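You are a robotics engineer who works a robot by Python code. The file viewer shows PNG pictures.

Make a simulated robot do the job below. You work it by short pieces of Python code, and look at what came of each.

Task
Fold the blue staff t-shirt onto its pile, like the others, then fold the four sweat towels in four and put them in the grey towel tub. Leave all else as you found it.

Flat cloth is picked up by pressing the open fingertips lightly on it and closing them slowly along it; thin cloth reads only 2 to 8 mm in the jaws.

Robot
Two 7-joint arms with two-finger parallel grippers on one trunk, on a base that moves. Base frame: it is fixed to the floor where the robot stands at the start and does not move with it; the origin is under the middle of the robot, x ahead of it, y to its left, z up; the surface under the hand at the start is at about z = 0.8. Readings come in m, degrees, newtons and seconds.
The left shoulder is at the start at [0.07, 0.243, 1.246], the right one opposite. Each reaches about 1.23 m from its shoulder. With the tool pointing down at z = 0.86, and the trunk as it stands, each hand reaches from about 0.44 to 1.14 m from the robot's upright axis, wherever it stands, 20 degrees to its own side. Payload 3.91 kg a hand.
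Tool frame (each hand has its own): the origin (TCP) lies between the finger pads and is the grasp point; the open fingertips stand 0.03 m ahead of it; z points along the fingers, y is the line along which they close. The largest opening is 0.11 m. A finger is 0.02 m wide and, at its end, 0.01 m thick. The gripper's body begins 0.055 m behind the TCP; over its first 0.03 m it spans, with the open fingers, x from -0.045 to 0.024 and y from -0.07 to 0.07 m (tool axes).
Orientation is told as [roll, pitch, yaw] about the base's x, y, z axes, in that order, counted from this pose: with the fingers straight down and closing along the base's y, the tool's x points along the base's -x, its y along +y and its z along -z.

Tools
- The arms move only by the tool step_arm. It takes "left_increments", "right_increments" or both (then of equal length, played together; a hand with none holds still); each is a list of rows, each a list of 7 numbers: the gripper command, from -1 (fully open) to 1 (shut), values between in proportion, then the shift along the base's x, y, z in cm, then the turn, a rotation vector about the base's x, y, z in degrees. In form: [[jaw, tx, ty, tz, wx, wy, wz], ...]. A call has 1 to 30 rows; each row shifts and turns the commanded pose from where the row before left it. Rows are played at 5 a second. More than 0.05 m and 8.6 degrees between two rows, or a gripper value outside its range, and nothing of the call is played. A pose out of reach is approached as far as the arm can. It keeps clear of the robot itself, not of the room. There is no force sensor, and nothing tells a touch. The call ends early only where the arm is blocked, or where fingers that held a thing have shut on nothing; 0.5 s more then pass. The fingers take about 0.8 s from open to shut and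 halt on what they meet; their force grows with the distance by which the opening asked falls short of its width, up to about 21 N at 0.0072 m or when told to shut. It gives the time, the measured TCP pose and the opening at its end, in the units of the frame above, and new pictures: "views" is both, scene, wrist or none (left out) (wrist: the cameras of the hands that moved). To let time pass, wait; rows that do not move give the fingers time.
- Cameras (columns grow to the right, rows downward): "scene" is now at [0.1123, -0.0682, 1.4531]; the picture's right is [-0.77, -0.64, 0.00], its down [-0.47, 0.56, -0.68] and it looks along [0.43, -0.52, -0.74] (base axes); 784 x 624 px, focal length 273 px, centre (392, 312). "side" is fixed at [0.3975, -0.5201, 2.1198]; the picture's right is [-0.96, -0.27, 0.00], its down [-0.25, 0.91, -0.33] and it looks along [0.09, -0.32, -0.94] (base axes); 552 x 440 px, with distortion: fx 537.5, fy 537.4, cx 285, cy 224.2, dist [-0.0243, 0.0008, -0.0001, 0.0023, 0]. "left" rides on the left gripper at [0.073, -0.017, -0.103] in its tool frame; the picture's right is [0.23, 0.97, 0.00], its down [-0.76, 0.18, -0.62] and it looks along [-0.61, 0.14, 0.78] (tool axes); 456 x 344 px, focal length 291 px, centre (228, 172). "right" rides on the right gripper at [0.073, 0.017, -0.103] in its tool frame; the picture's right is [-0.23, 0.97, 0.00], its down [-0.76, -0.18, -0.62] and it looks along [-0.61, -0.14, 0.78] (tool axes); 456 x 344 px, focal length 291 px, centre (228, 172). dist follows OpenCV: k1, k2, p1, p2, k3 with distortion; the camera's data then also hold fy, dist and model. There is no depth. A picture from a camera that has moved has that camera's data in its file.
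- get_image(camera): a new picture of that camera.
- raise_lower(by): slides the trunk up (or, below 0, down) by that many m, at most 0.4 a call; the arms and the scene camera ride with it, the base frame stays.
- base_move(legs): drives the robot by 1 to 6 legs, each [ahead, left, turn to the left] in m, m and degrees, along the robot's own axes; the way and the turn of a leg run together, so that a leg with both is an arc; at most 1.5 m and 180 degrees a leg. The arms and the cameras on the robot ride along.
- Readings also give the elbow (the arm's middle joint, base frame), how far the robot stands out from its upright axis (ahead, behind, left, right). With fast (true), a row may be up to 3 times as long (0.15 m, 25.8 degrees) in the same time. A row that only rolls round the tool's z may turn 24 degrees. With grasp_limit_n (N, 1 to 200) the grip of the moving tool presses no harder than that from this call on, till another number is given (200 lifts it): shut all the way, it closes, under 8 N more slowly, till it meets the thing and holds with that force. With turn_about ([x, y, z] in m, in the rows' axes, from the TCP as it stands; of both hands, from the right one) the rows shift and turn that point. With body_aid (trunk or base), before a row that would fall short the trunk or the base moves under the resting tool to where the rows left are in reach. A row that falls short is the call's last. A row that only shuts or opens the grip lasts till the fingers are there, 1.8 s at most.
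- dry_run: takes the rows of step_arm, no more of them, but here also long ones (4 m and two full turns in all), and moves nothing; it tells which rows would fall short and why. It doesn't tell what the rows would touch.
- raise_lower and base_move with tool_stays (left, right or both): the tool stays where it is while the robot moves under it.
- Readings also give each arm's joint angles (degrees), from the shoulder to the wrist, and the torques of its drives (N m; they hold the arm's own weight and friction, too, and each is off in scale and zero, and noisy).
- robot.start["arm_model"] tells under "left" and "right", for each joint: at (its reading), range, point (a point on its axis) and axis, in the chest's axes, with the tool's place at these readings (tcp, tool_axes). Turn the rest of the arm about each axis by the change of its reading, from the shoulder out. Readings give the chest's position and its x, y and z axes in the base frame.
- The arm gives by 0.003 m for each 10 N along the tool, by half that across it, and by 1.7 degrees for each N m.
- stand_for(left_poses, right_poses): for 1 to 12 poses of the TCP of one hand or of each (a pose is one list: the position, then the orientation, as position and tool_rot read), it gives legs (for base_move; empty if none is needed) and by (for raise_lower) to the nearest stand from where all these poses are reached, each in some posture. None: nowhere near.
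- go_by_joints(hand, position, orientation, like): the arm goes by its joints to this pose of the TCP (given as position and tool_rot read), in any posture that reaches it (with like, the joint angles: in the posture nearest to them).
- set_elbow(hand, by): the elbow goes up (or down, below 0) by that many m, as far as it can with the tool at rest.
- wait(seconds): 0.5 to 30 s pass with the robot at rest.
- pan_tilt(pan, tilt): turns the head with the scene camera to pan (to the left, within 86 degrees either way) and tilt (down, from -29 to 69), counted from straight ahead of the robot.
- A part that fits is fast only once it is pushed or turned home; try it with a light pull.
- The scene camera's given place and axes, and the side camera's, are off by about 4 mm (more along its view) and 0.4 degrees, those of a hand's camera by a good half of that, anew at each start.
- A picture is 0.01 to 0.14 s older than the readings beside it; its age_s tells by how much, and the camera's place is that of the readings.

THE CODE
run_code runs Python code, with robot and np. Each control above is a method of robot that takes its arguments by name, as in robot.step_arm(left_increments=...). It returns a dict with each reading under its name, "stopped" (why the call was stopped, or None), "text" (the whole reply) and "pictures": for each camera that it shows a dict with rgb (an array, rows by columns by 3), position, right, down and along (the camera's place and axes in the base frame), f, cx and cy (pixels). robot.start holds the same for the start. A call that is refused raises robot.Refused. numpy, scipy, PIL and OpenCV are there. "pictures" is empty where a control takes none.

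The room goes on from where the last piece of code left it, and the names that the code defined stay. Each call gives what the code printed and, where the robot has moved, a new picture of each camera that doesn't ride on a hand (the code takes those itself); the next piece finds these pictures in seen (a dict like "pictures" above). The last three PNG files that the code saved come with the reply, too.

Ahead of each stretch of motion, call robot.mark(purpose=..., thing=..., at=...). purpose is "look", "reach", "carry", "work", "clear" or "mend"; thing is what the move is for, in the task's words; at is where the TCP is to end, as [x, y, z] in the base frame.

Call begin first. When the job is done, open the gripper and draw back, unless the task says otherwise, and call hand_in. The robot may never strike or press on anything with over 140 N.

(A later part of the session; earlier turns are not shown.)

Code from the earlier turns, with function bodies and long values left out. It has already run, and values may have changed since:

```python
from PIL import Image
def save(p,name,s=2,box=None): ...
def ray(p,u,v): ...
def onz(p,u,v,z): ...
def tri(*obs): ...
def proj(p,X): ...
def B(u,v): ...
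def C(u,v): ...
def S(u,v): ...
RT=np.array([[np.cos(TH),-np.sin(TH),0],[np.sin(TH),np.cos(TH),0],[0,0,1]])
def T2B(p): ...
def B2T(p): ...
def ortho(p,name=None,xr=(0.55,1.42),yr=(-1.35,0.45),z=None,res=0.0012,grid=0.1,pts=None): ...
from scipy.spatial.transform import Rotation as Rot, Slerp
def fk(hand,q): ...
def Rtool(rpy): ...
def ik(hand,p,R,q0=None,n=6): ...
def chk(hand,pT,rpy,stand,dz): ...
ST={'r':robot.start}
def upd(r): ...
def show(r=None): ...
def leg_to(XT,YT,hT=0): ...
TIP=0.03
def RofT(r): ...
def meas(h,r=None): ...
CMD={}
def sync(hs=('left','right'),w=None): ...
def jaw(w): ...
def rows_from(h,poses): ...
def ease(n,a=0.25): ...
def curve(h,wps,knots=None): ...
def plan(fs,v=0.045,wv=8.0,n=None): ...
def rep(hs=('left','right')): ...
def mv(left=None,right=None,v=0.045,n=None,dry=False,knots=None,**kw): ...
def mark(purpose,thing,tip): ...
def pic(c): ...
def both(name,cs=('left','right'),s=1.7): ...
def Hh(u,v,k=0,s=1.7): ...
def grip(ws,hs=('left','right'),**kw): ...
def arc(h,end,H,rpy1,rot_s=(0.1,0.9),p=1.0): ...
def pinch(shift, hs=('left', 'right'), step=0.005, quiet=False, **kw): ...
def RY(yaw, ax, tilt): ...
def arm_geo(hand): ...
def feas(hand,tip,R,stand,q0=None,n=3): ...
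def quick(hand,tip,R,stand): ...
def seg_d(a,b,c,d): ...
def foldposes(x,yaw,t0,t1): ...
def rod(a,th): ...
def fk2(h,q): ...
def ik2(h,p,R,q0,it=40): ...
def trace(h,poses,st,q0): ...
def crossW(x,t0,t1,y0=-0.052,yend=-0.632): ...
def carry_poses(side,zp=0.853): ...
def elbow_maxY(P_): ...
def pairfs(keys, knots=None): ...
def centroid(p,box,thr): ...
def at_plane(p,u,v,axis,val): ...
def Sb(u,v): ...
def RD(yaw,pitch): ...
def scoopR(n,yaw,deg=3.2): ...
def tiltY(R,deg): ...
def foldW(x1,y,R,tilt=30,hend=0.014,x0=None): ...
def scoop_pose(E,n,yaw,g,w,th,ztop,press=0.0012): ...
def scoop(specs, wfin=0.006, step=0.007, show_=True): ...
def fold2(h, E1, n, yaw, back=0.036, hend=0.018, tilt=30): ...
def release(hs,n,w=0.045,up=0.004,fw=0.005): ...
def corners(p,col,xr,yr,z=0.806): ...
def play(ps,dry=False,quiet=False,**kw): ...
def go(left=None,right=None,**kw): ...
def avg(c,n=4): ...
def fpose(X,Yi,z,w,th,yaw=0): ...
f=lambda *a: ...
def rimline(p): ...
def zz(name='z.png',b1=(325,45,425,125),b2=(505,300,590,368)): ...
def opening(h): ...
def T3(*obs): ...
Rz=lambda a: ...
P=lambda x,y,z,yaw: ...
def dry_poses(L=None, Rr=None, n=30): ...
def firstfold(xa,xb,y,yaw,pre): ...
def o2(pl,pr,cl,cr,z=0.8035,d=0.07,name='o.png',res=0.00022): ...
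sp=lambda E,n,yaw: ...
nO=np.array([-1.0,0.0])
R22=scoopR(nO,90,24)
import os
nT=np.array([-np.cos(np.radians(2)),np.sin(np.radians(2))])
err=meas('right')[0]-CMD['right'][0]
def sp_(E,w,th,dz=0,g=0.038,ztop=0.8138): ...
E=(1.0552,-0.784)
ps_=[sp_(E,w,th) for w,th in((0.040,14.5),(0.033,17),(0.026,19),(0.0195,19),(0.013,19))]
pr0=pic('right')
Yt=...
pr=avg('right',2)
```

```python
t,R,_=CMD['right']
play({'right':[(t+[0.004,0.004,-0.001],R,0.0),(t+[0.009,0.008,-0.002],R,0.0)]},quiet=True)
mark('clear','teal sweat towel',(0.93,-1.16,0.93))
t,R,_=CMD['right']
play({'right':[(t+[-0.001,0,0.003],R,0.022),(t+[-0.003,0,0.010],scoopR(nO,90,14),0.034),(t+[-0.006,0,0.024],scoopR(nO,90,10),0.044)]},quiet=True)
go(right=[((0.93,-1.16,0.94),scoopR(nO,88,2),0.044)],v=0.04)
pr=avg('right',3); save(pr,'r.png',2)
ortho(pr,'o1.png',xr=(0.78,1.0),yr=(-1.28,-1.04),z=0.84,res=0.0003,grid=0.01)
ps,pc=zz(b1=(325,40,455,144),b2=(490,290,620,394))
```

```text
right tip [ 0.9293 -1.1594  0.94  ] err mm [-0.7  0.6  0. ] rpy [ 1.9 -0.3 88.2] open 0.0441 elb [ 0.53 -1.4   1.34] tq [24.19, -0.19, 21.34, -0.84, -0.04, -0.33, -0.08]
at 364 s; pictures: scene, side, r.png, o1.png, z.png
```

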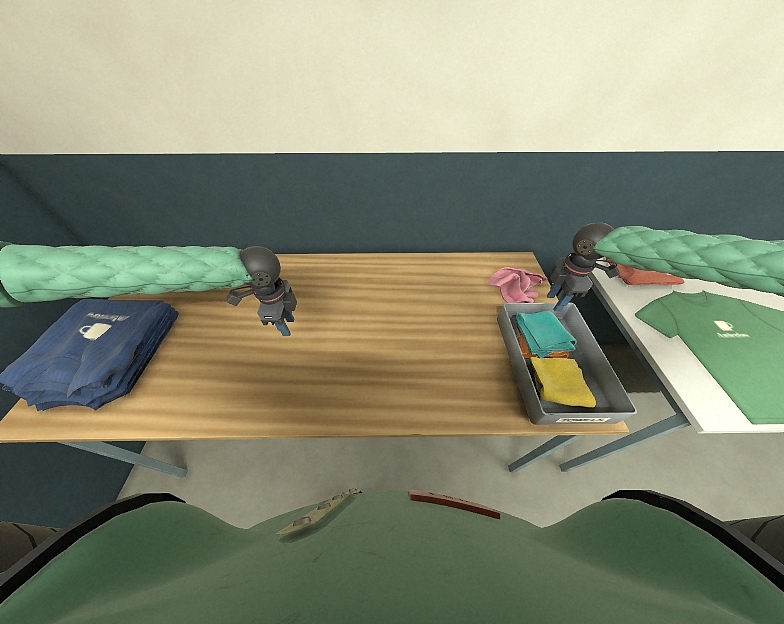

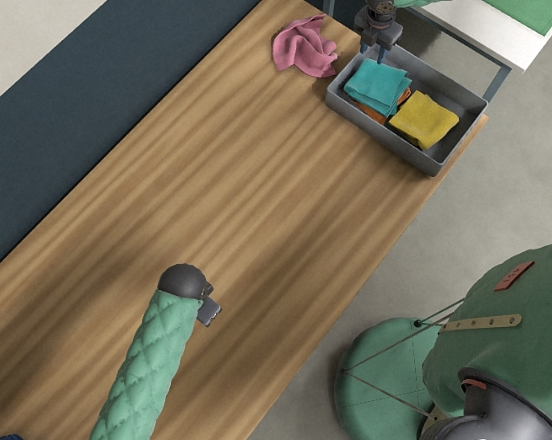

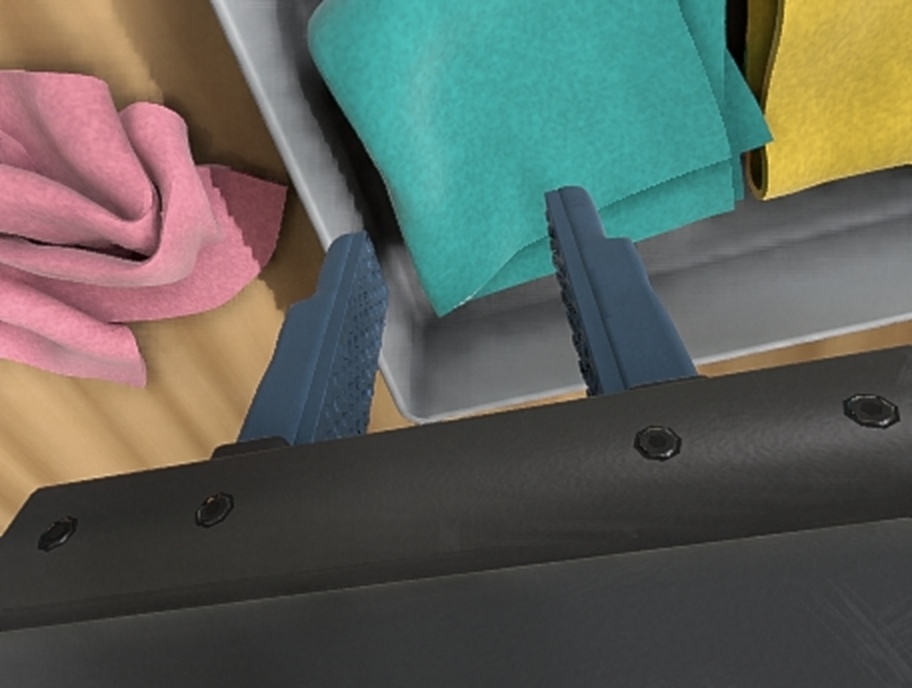

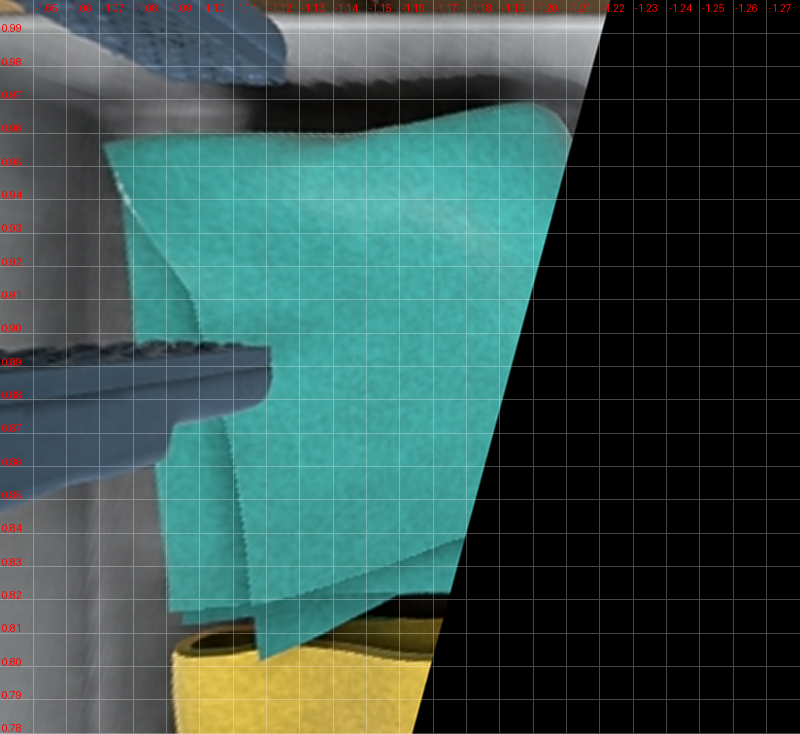

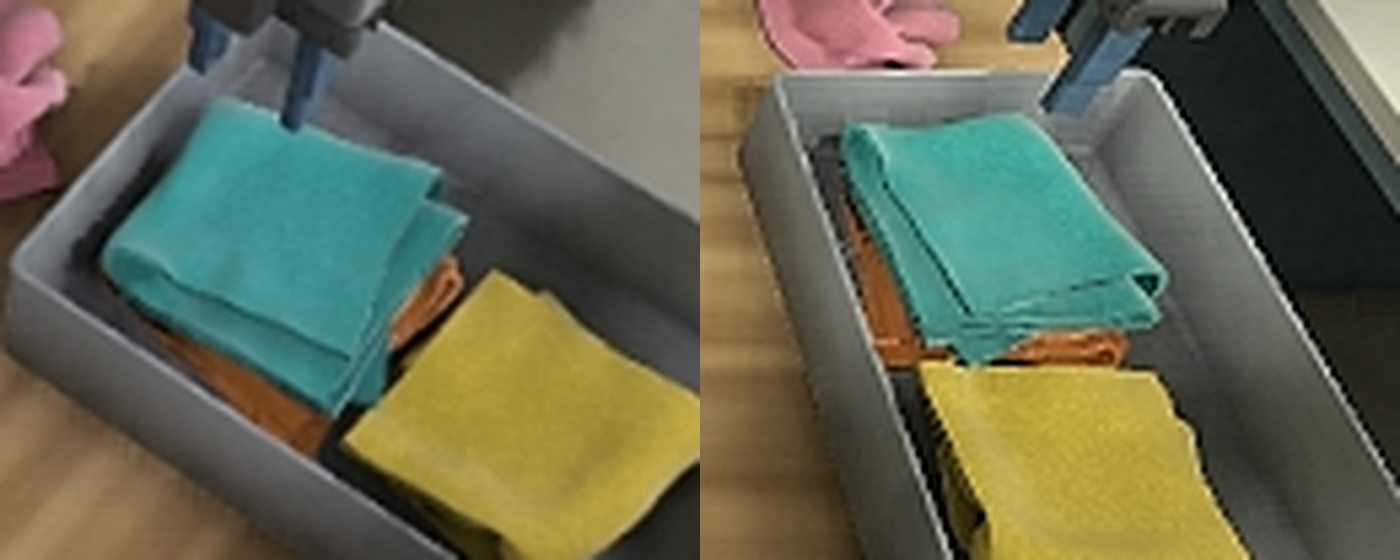

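```python
ps=avg('side',10); pc=avg('scene',10)
a=Image.fromarray(ps['rgb']).crop((262,5,352,85)).resize((765,680),Image.BICUBIC)
b=Image.fromarray(pc['rgb']).crop((482,256,556,312)).resize((740,560),Image.BICUBIC)
im=np.zeros((680,1505,3),np.uint8); im[:,:765]=np.array(a); im[:560,765:]=np.array(b); Image.fromarray(im).save('z.png')
ortho(ps,'o1.png',xr=(0.98,1.28),yr=(-1.33,-1.02),z=0.812,res=0.0004,grid=0.02)
save(pr,'r.png',5,box=(0,20,170,210))
def pose(tip,R):
    Rb=RT@R
    # orientation as told by the robot
    from scipy.optimize import least_squares
    r=least_squares(lambda a:Rot.from_matrix(Rtool(a)@Rb.T).as_rotvec(),[0,0,np.degrees(np.arctan2(-Rb[0,1],Rb[1,1]))]).x
    return T2B(np.array(tip)-R[:,2]*TIP).tolist()+r.tolist()
qL=ST['r']['left_joint angles']; qR=ST['r']['right_joint angles']
for st in((0.249,-0.90,0,0.12),(0.249,-1.0,0,0.12),(0.249,-1.1,0,0.12),(0.249,-0.95,0,0.02),(0.249,-0.95,-10,0.12),(0.249,-0.90,-20,0.12)):
    eL=trace('left',[((0.95,-0.8,0.95),Rtool((0,0,-90))),((1.16,-1.06,0.86),Rtool((0,0,-90))),((1.16,-1.06,0.805),Rtool((0,0,-90)))],st,qL)
    eR=trace('right',[((1.18,-1.28,0.86),Rtool((0,0,90))),((1.18,-1.28,0.81),Rtool((0,0,90)))],st,qR)
    print(st,[np.round(e[0],4) for e in eL],np.round(eL[-1][1]),[np.round(e[0],4) for e in eR],np.round(eR[-1][1]))
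```

```text
(0.249, -0.9, 0, 0.12) [np.float64(0.0017), np.float64(0.0441), np.float64(0.0109)] [  72.   -4. -103.   43.   86.  -70.  -40.] [np.float64(0.0438), np.float64(0.0038)] [  76.   37. -107.   61.   93.  -63.  -65.]
(0.249, -1.0, 0, 0.12) [np.float64(0.0002), np.float64(0.0088), np.float64(0.0054)] [  74.    7. -104.   55.   86.  -68.  -39.] [np.float64(0.0015), np.float64(0.0033)] [  77.   32. -107.   63.   91.  -64.  -57.]
(0.249, -1.1, 0, 0.12) [np.float64(0.0084), np.float64(0.0032), np.float64(0.004)] [  75.   16. -106.   62.   86.  -67.  -41.] [np.float64(0.005), np.float64(0.0033)] [  76.   25. -107.   63.   89.  -65.  -51.]
(0.249, -0.95, 0, 0.02) [np.float64(0.0009), np.float64(0.0073), np.float64(0.0036)] [  80.    5. -102.   58.   88.  -74.  -36.] [np.float64(0.0252), np.float64(0.0022)] [  83.   38. -106.   69.   92.  -69.  -58.]
(0.249, -0.95, -10, 0.12) [np.float64(0.0048), np.float64(0.0055), np.float64(0.0041)] [  75.   16. -105.   61.   86.  -67.  -32.] [np.float64(0.0367), np.float64(0.0054)] [  76.   20. -106.   52.   92.  -66.  -66.]
(0.249, -0.9, -20, 0.12) [np.float64(0.0028), np.float64(0.0038), np.float64(0.0035)] [  76.   25. -105.   66.   86.  -66.  -26.] [np.float64(0.0023), np.float64(0.0168)] [  74.    5. -104.   35.   93.  -68.  -78.]
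at 364 s; pictures: z.png, o1.png, r.png
```

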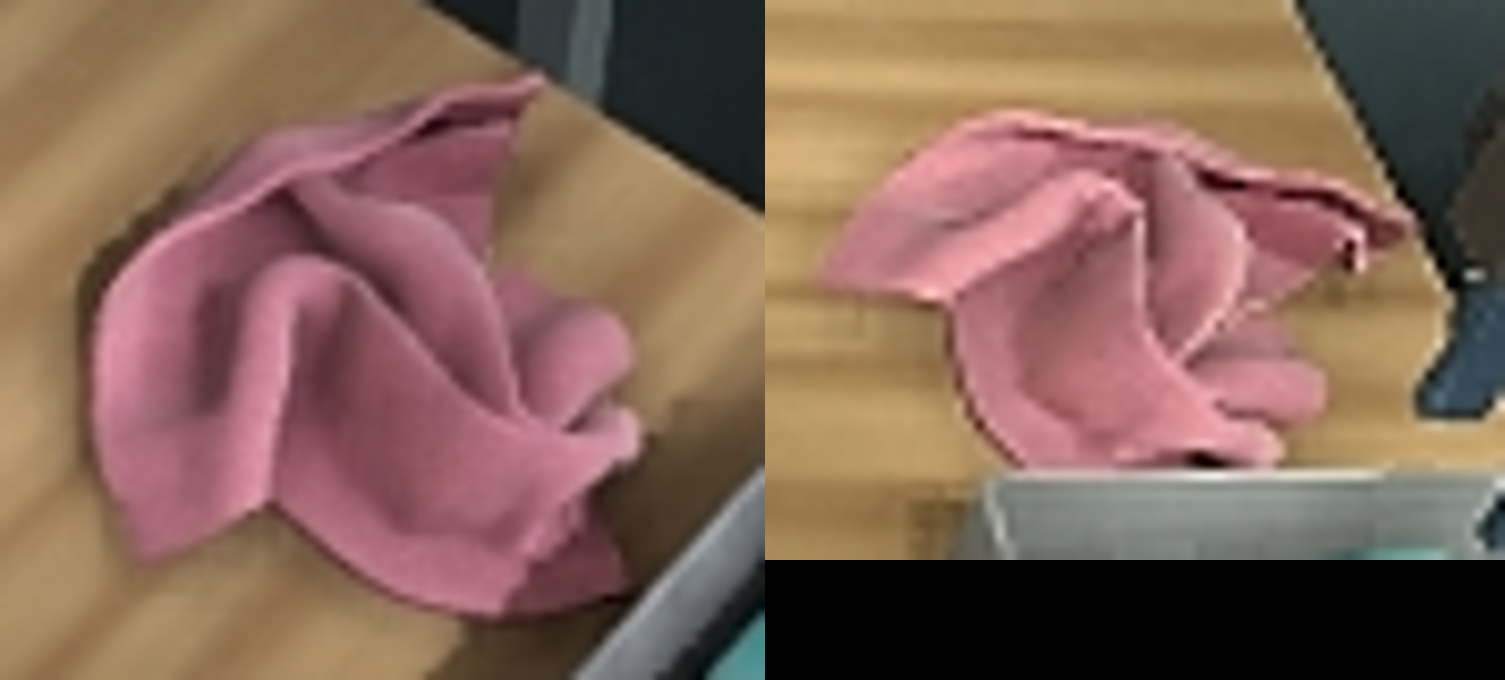

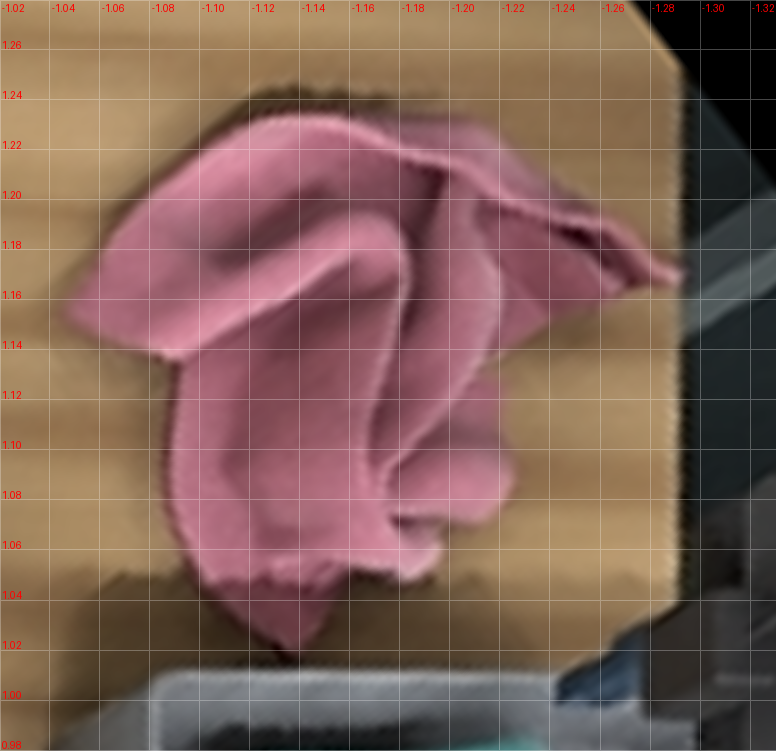

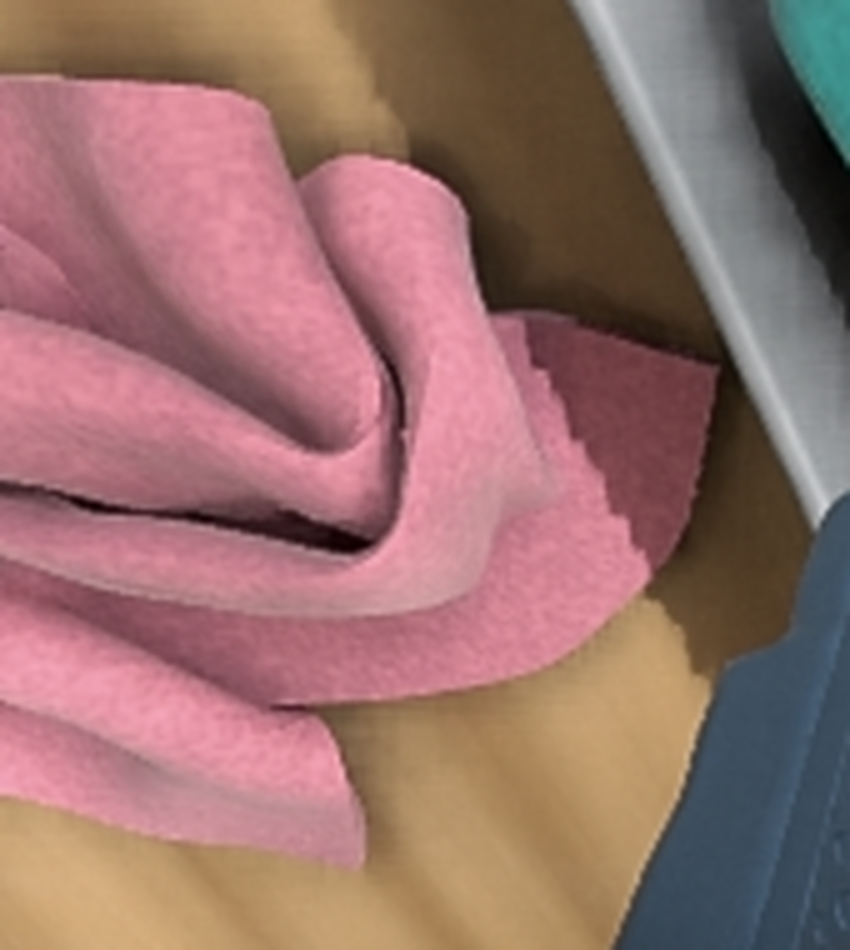

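```python
mark('reach','pink sweat towel',(1.17,-1.17,0.81))
upd(robot.base_move(legs=[leg_to(0.249,-0.96,0)])); sync()
print(ST['r']['robot x, y, heading'], B2T(np.r_[ST['r']['robot x, y, heading'][:2],0])); rep()
nA=np.array([-0.55,-0.835])
go(left=[((1.02,-0.88,0.95),(0,0,-60),0.038),((1.160,-1.064,0.885),scoopR(nA,-33.5,3),0.038)],right=[((1.07,-1.37,0.94),(0,0,72),0.04),((1.172,-1.272,0.895),(0,0,60),0.04)],v=0.045)
pl,pr=avg('left',3),avg('right',3); save(np.hstack([pl['rgb'],pr['rgb']]),'h.png',1.7)
o2(pl,pr,(1.17,-1.08),(1.17,-1.25),z=0.81); os.remove('_o.png')
```

```text
[-0.1388, -0.984, -23.2] [ 0.25084423 -0.96156051  0.        ]
left tip [ 0.8382 -0.6781  0.9507] err mm [0. 0. 0.] rpy [  0.1   0.  -89.9] open 0.0374 elb [ 0.61 -0.26  1.33] tq [35.01, -0.08, 16.65, 1.41, -0.03, -0.11, 0.3]
right tip [ 0.9307 -1.4542  0.9392] err mm [0. 0. 0.] rpy [ 2.  -0.4 88.4] open 0.0441 elb [ 0.53 -1.7   1.34] tq [25.75, 2.2, 21.81, 0.28, -0.17, -0.2, -0.06]
left tip [ 1.1602 -1.0621  0.8843] err mm [ 0.2  1.9 -0.7] rpy [ -2.9   0.2 -33.6] open 0.0374 elb [ 0.85 -0.68  1.25] tq [63.17, -3.25, 18.11, -1.12, -0.05, -0.1, 0.3]
right tip [ 1.1724 -1.271   0.8947] err mm [ 0.4  1.  -0.3] rpy [ 0.1  0.  59.9] open 0.0412 elb [ 0.76 -1.51  1.3 ] tq [44.77, 2.25, 21.23, -2.96, -0.14, -0.23, -0.09]
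at 371 s; pictures: scene, side, h.png, o.png
```

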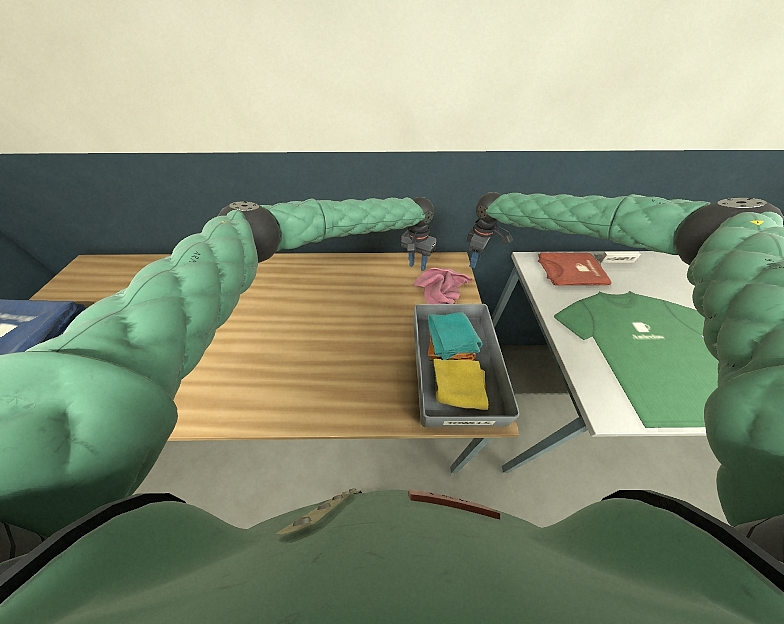

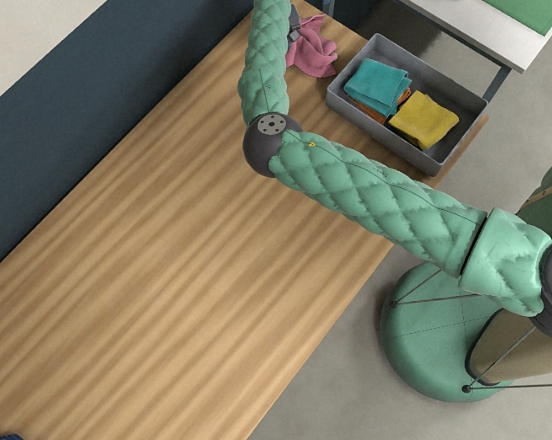

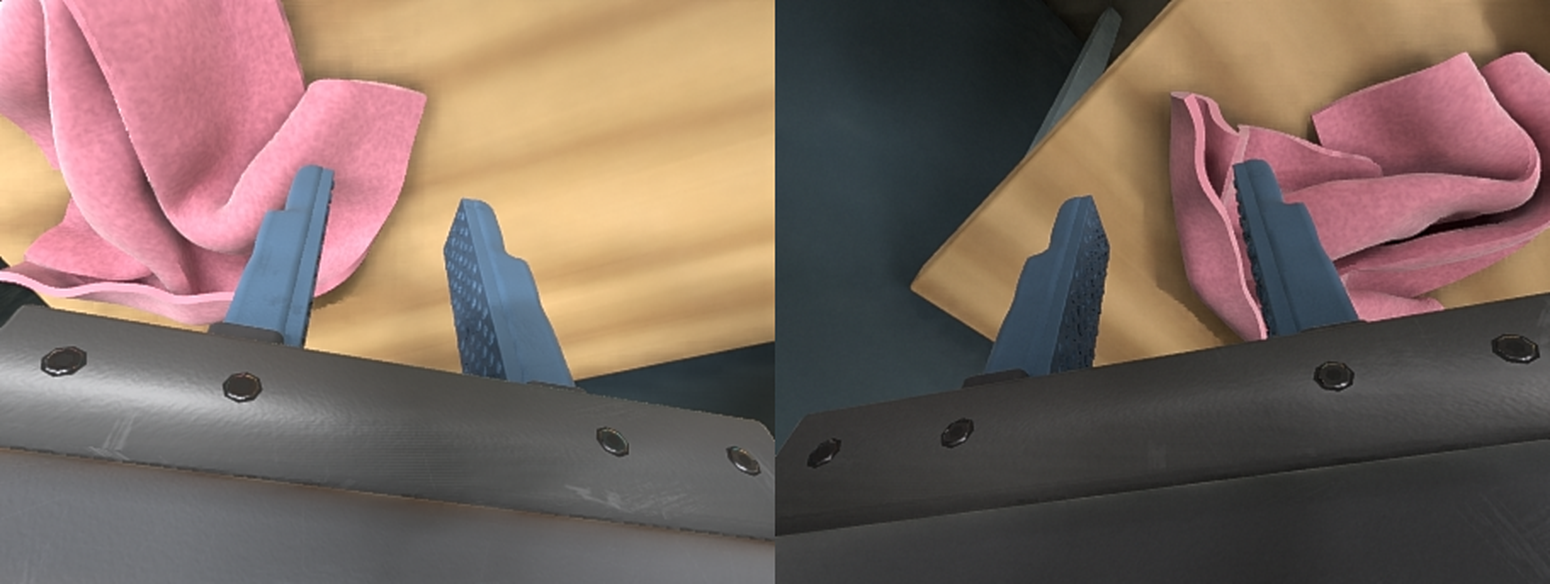

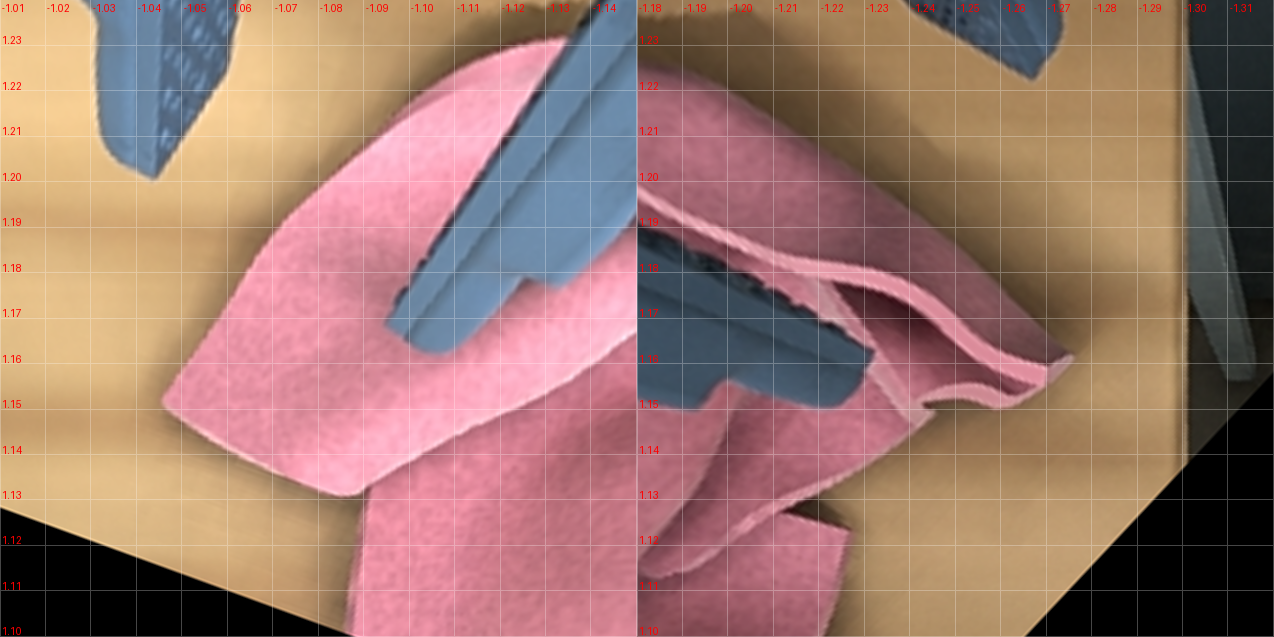

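```python
pc=avg('scene',10); pr=avg('right',5); pl=avg('left',5)
save(pr,'r.png',7,box=(215,35,365,185))
save(pl,'l.png',5,box=(0,20,270,210))
b=Image.fromarray(pc['rgb']).crop((408,258,484,312)).resize((1216,864),Image.BICUBIC); b.save('z.png')
print(B2T(np.array(pr['position'])),B2T(np.array(pl['position'])))
```

```text
[ 1.12020508 -1.32564947  1.0277    ] [ 1.09396488 -1.02984015  1.0188    ]
at 371 s; pictures: r.png, l.png, z.png
```

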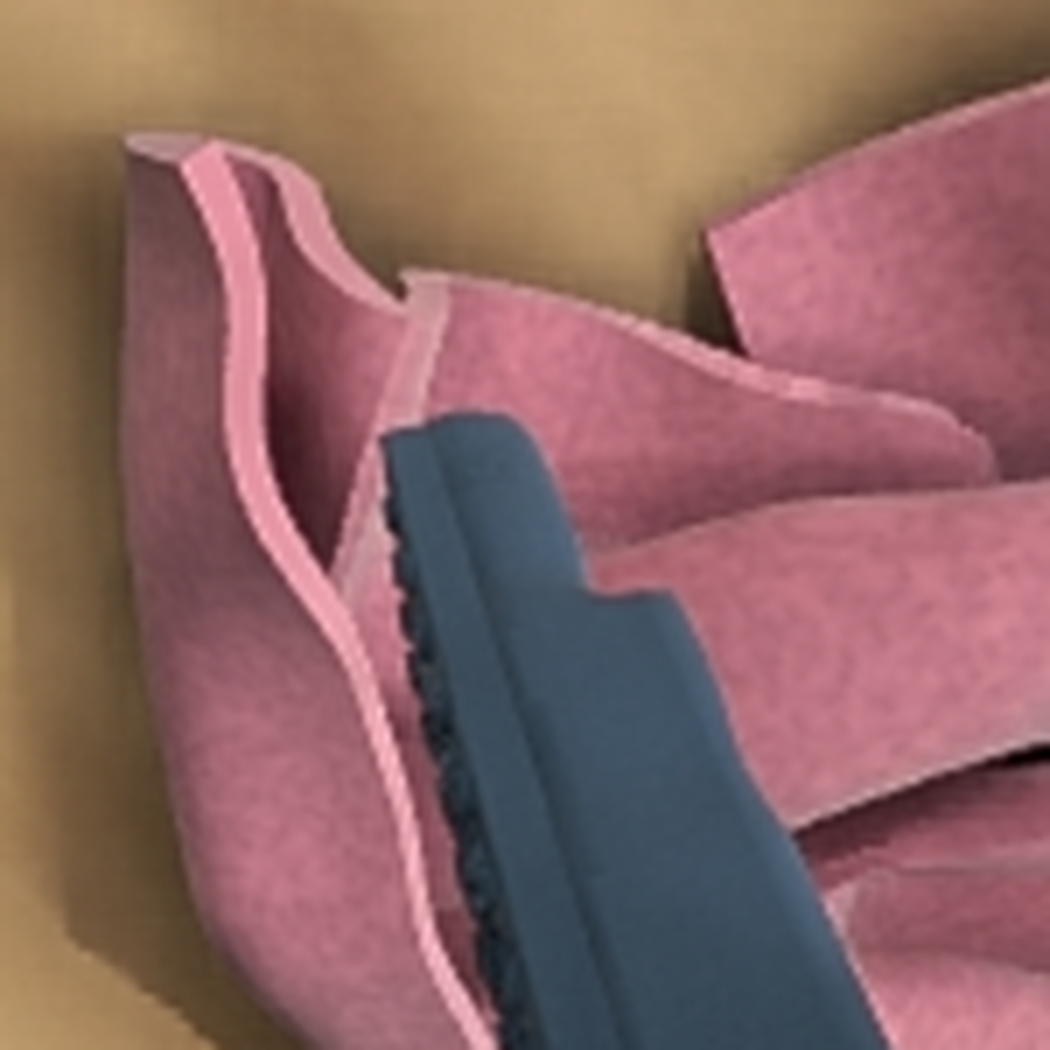

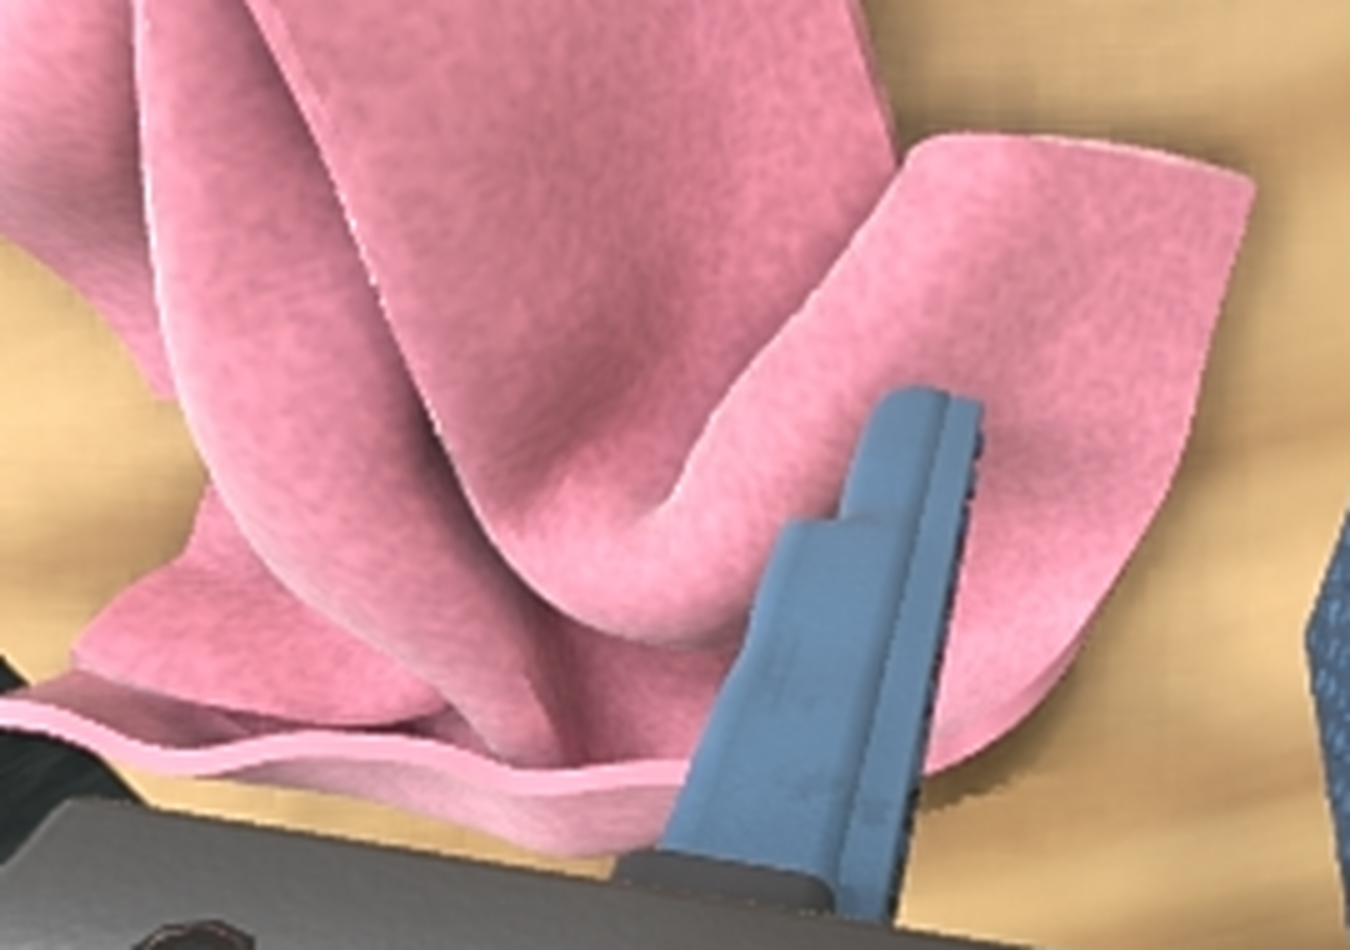

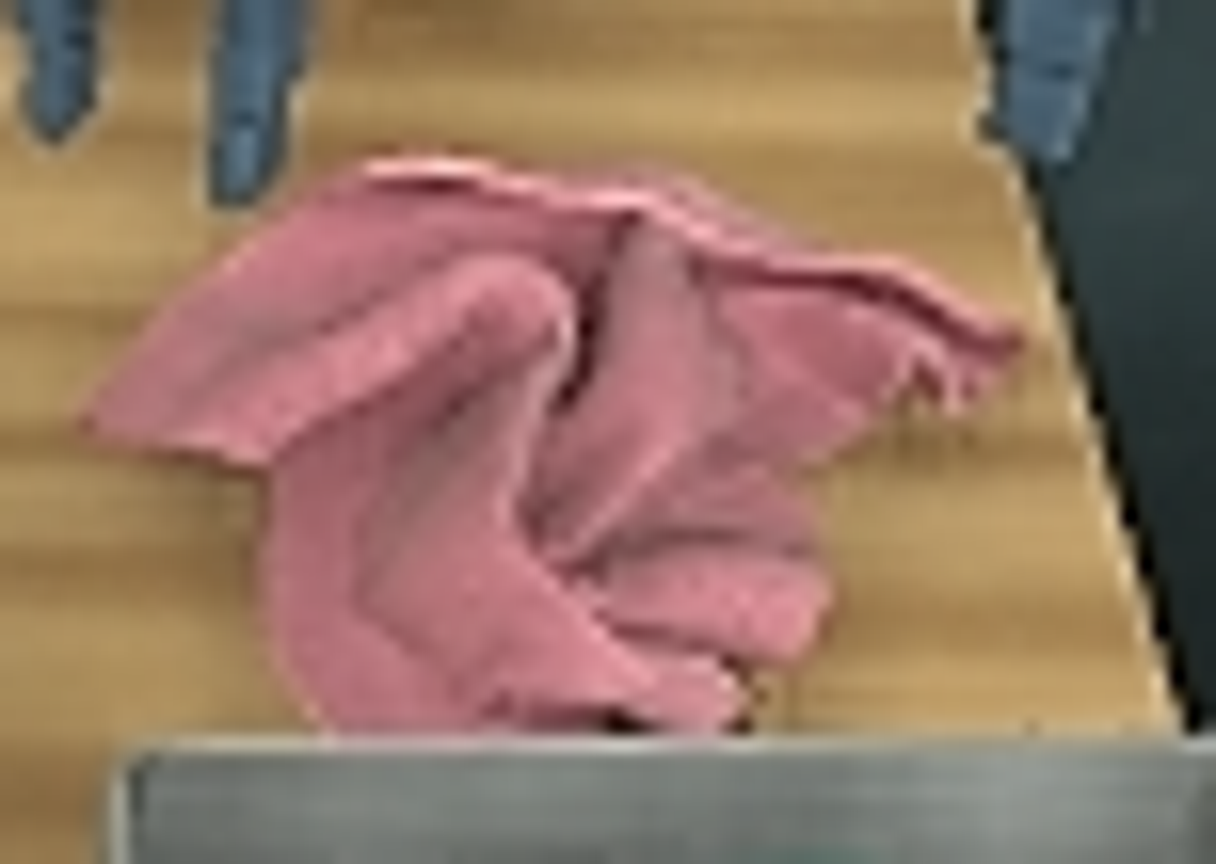

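```python
r_=lambda x,y:(pr,215+x/7-0.5,35+y/7-0.5)
s_=lambda x,y:(pc,408+x/16-0.5,258+y/16-0.5)
l_=lambda x,y:(pl,x/5-0.5,20+y/5-0.5)
print('B',T3(r_(200,150),s_(1020,340)),T3(r_(200,150),(ps,262+540/8.5-0.5,5+78/8.5-0.5)))
print('ridge end',T3(r_(425,278),s_(925,340)),T3(r_(425,278),l_(72,660)))
print('valley',T3(r_(340,270),s_(955,405)))
print('A',T3(l_(1255,182),s_(80,425)),T3(l_(1255,182),(ps,262+138/8.5-0.5,5+562/8.5-0.5)))
# edge A-B: match right-camera points against the edge curve seen by the scene and left cameras
def curve_match(q,cam,pts):
    best=None
    for a,b in zip(pts[:-1],pts[1:]):
        for s in np.linspace(0,1,12):
            x,e=T3(q,cam(*(np.array(a)*(1-s)+np.array(b)*s)))
            if best is None or e[0]<best[1]: best=(x,e[0])
    return best
se=[(1020,340),(960,305),(900,268),(830,260),(750,250),(690,215),(620,195),(540,190),(480,165)]
for q in((235,230),(246,330),(248,440),(290,550),(350,640),(410,850)): print(q,curve_match(r_(*q),s_,se))
se=[(80,425),(150,345),(250,240),(330,180),(400,162)]
for q in((1215,320),(1180,470),(1090,625)): print(q,curve_match(l_(*q),s_,se))
print('ridge near A',T3(l_(920,145),s_(265,460)))
```

```text
B (array([ 1.155 , -1.273 ,  0.8318]), [2.9, 2.9]) (array([ 1.1557, -1.275 ,  0.834 ]), [3.0, 3.0])
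ridge end (array([ 1.1478, -1.2492,  0.8369]), [4.9, 4.9]) (array([ 1.1497, -1.2493,  0.8279]), [3.9, 3.9])
valley (array([ 1.1511, -1.2552,  0.8188]), [2.4, 2.4])
A (array([ 1.1509, -1.0454,  0.8117]), [0.1, 0.1]) (array([ 1.1525, -1.0445,  0.8134]), [2.1, 2.1])
(235, 230) (array([ 1.155 , -1.2686,  0.8353]), 0.1)
(246, 330) (array([ 1.1601, -1.2612,  0.8369]), 0.1)
(248, 440) (array([ 1.167 , -1.253 ,  0.8381]), 0.1)
(290, 550) (array([ 1.1701, -1.2433,  0.843 ]), 0.2)
(350, 640) (array([ 1.1721, -1.2315,  0.8439]), 0.1)
(410, 850) (array([ 1.1853, -1.2036,  0.84  ]), 0.2)
(1215, 320) (array([ 1.167 , -1.0568,  0.8131]), 0.4)
(1180, 470) (array([ 1.1904, -1.0701,  0.807 ]), 0.2)
(1090, 625) (array([ 1.2038, -1.0899,  0.8231]), 0.2)
ridge near A (array([ 1.1299, -1.0864,  0.8199]), [1.8, 1.8])
at 371 s; pictures: none, as the robot has not moved
```

```python
eL=meas('left')[0]-CMD['left'][0]; eR=meas('right')[0]-CMD['right'][0]
EA=(1.163,-1.053); gA=0.025
def LA(w,th,dz=0):
    t,R=scoop_pose(EA,nA,-33.5,gA,w,th,0.8038); return (t-eL+[0,0,dz],R,w)
PB=np.array([1.1612,-1.2596,0]); oB=np.array([0.792,-0.610,0])
def RB(off,z,w): return (PB+oB*off+[0,0,z]-eR,Rtool((0,0,52.4)),w)
mv([LA(0.034,3.2,0.04),LA(0.034,3.2,0.012),LA(0.034,3.2,0.001)],[RB(0.006,0.858,0.024),RB(0.006,0.832,0.024),RB(0.006,0.817,0.024)],v=0.025,knots=[0,0.45,0.8,1])
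print('give',(meas('left')[0]-CMD['left'][0]-eL)*1000,(meas('right')[0]-CMD['right'][0]-eR)*1000)
pl,pr=both('h.png')
```

```text
left tip [ 1.1584 -1.0593  0.8033] err mm [-0.   2.3 -0.1] rpy [ -3.4   0.  -33.6] open 0.0345 elb [ 0.84 -0.7   1.2 ] tq [60.03, -4.08, 15.75, -0.89, -0.2, -0.28, 0.24]
right tip [ 1.1656 -1.2637  0.8166] err mm [ 0.1  0.6 -0.7] rpy [ 0.1  0.2 52.5] open 0.0232 elb [ 0.76 -1.49  1.26] tq [45.6, 3.51, 19.76, -2.02, -0.07, -0.16, -0.11]
give [-0.19109984  0.41624028  0.60177075] [-0.32323697 -0.42450068 -0.39977154]
at 372 s; pictures: scene, side, h.png
```

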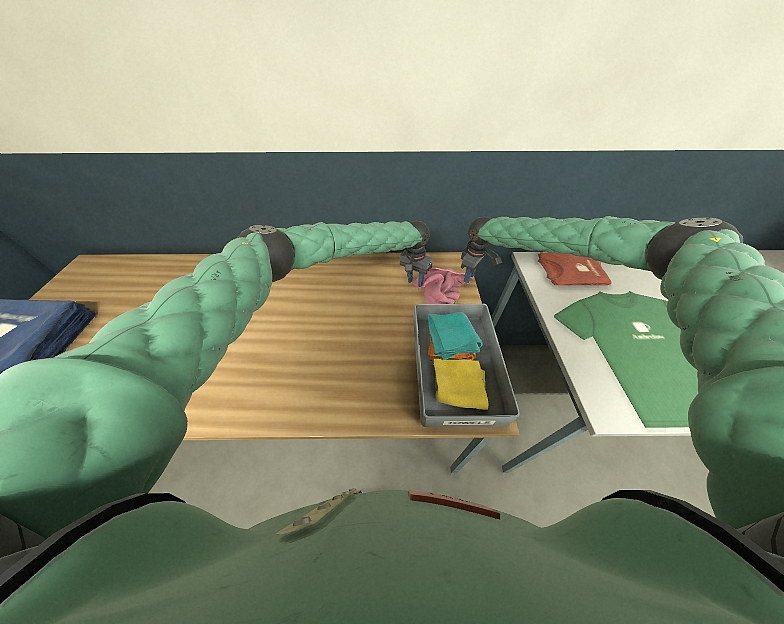

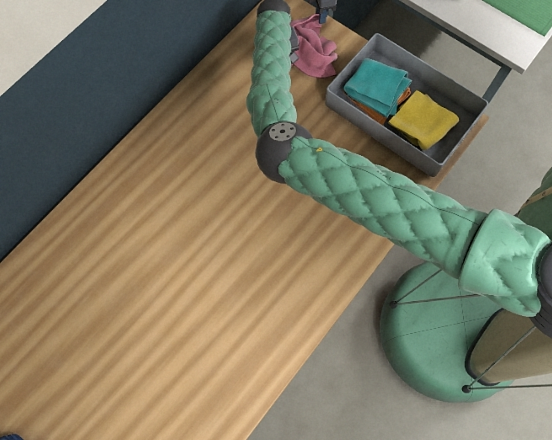

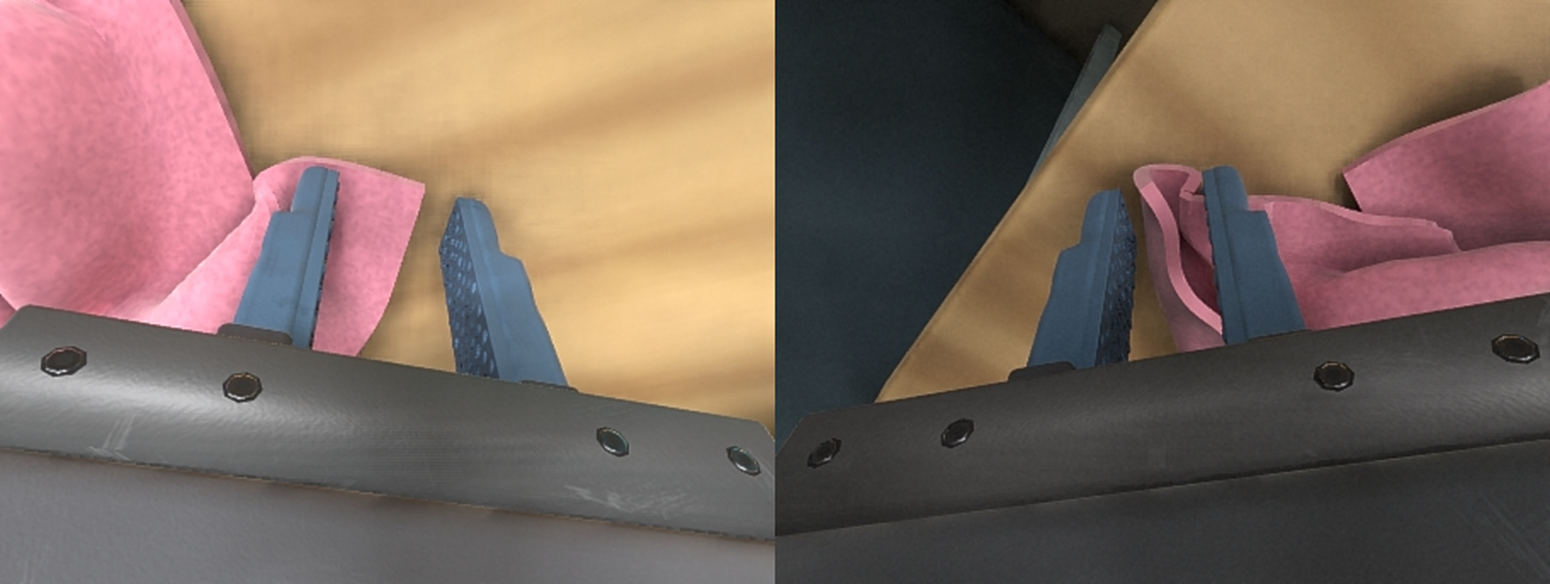

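```python
L=[LA(w,th) for w,th in((0.027,4),(0.020,5),(0.013,5),(0.006,5))]; L[-1]=(L[-1][0],L[-1][1],0.0)
play({'left':L,'right':[RB(0.006,0.8175,0.024),RB(0.006,0.818,0.018),RB(0.005,0.818,0.012),RB(0.005,0.818,0.0)]})
pl,pr=both('h.png')
```

```text
left tip [ 1.1512 -1.0704  0.8033] err mm [0.5 2.9 0.3] rpy [ -4.8  -0.1 -33.6] open 0.0052 elb [ 0.84 -0.7   1.2 ] tq [58.58, -5.75, 14.79, 1.4, 0.05, -0.1, 0.3]
right tip [ 1.1655 -1.2631  0.8175] err mm [ 0.7  0.5 -0.8] rpy [-0.1  0.  52.6] open 0.0041 elb [ 0.76 -1.49  1.26] tq [45.93, 2.15, 20.18, -0.7, -0.09, -0.24, 0.01]
at 374 s; pictures: scene, side, h.png
```

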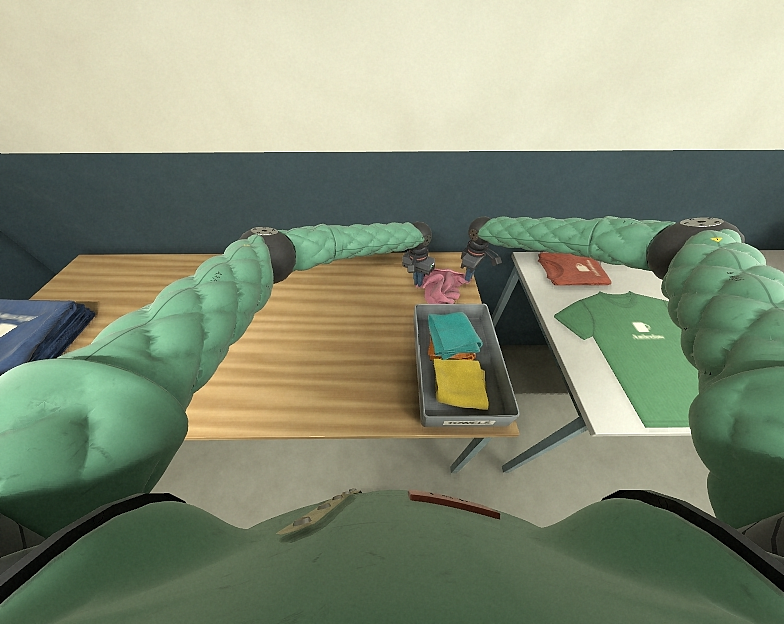

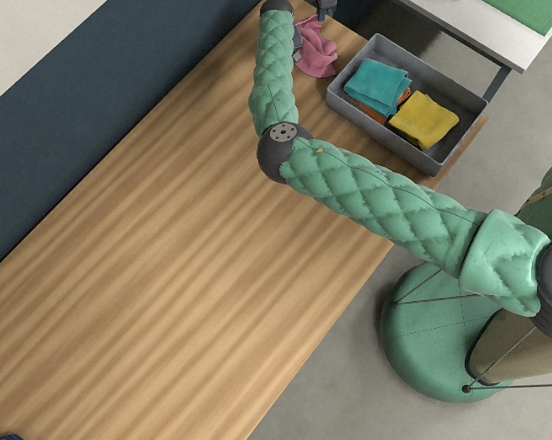

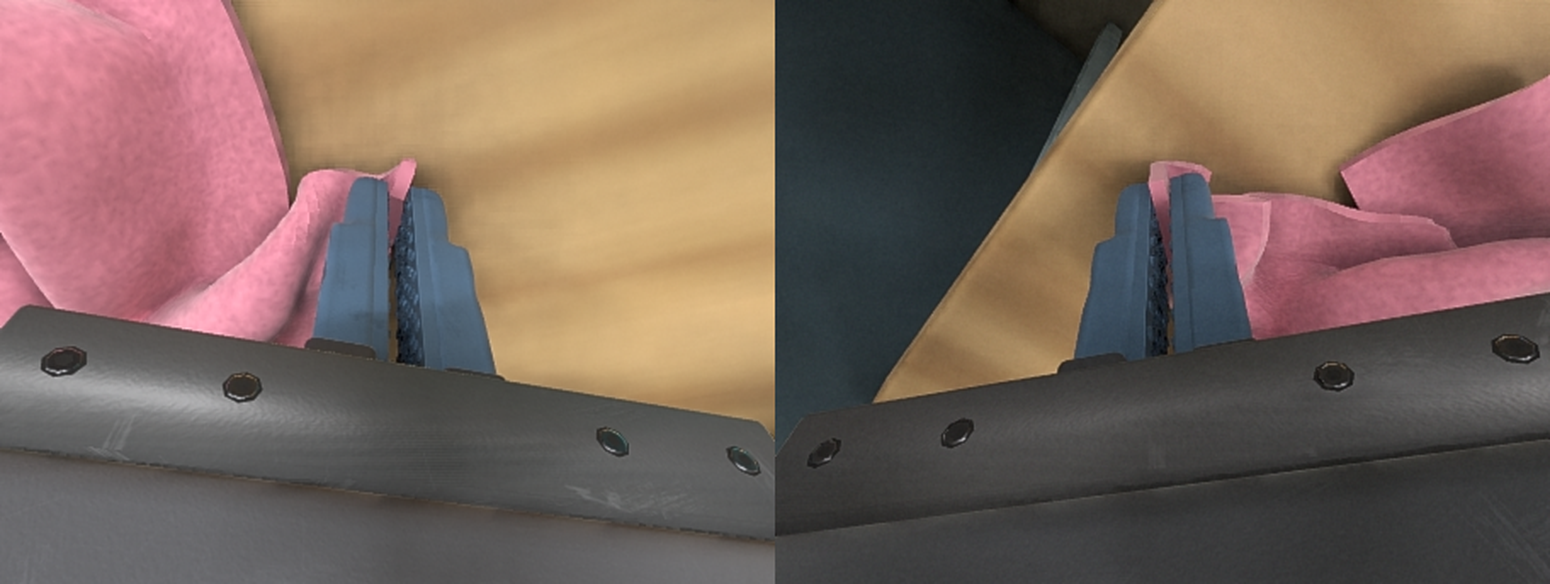

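```python
mark('carry','pink sweat towel',(1.05,-0.80,1.10))
WL=[((1.145,-1.045,0.90),(0,0,-60),None),((1.135,-0.985,1.02),(0,0,-85),None),((1.115,-0.86,1.10),(0,0,-90),None),((1.05,-0.677,1.10),(0,0,-90),None)]
WR=[((1.155,-1.262,0.905),(0,0,70),None),((1.137,-1.222,1.02),(0,0,86),None),((1.115,-1.104,1.10),(0,0,90),None),((1.05,-0.923,1.10),(0,0,90),None)]
go(WL,WR,v=0.04,knots=[0,0.19,0.41,0.67,1])
pl,pr=both('h.png'); pc=avg('scene',3); save(pc,'z.png',4,box=(240,180,480,400))
```

```text
left tip [ 1.049  -0.6748  1.1001] err mm [-1.   2.2  0.1] rpy [ -0.1   0.  -89.9] open 0.0038 elb [ 0.69 -0.32  1.38] tq [47.27, -3.66, 21.02, -3.1, -0.24, -0.25, 0.25]
right tip [ 1.051  -0.9221  1.0996] err mm [ 1.   0.9 -0.4] rpy [ 0.1  0.1 90.1] open 0.0038 elb [ 0.83 -1.37  1.4 ] tq [45.42, 0.29, 23.71, -2.95, -0.22, -0.18, -0.03]
at 380 s; pictures: scene, side, h.png, z.png
```

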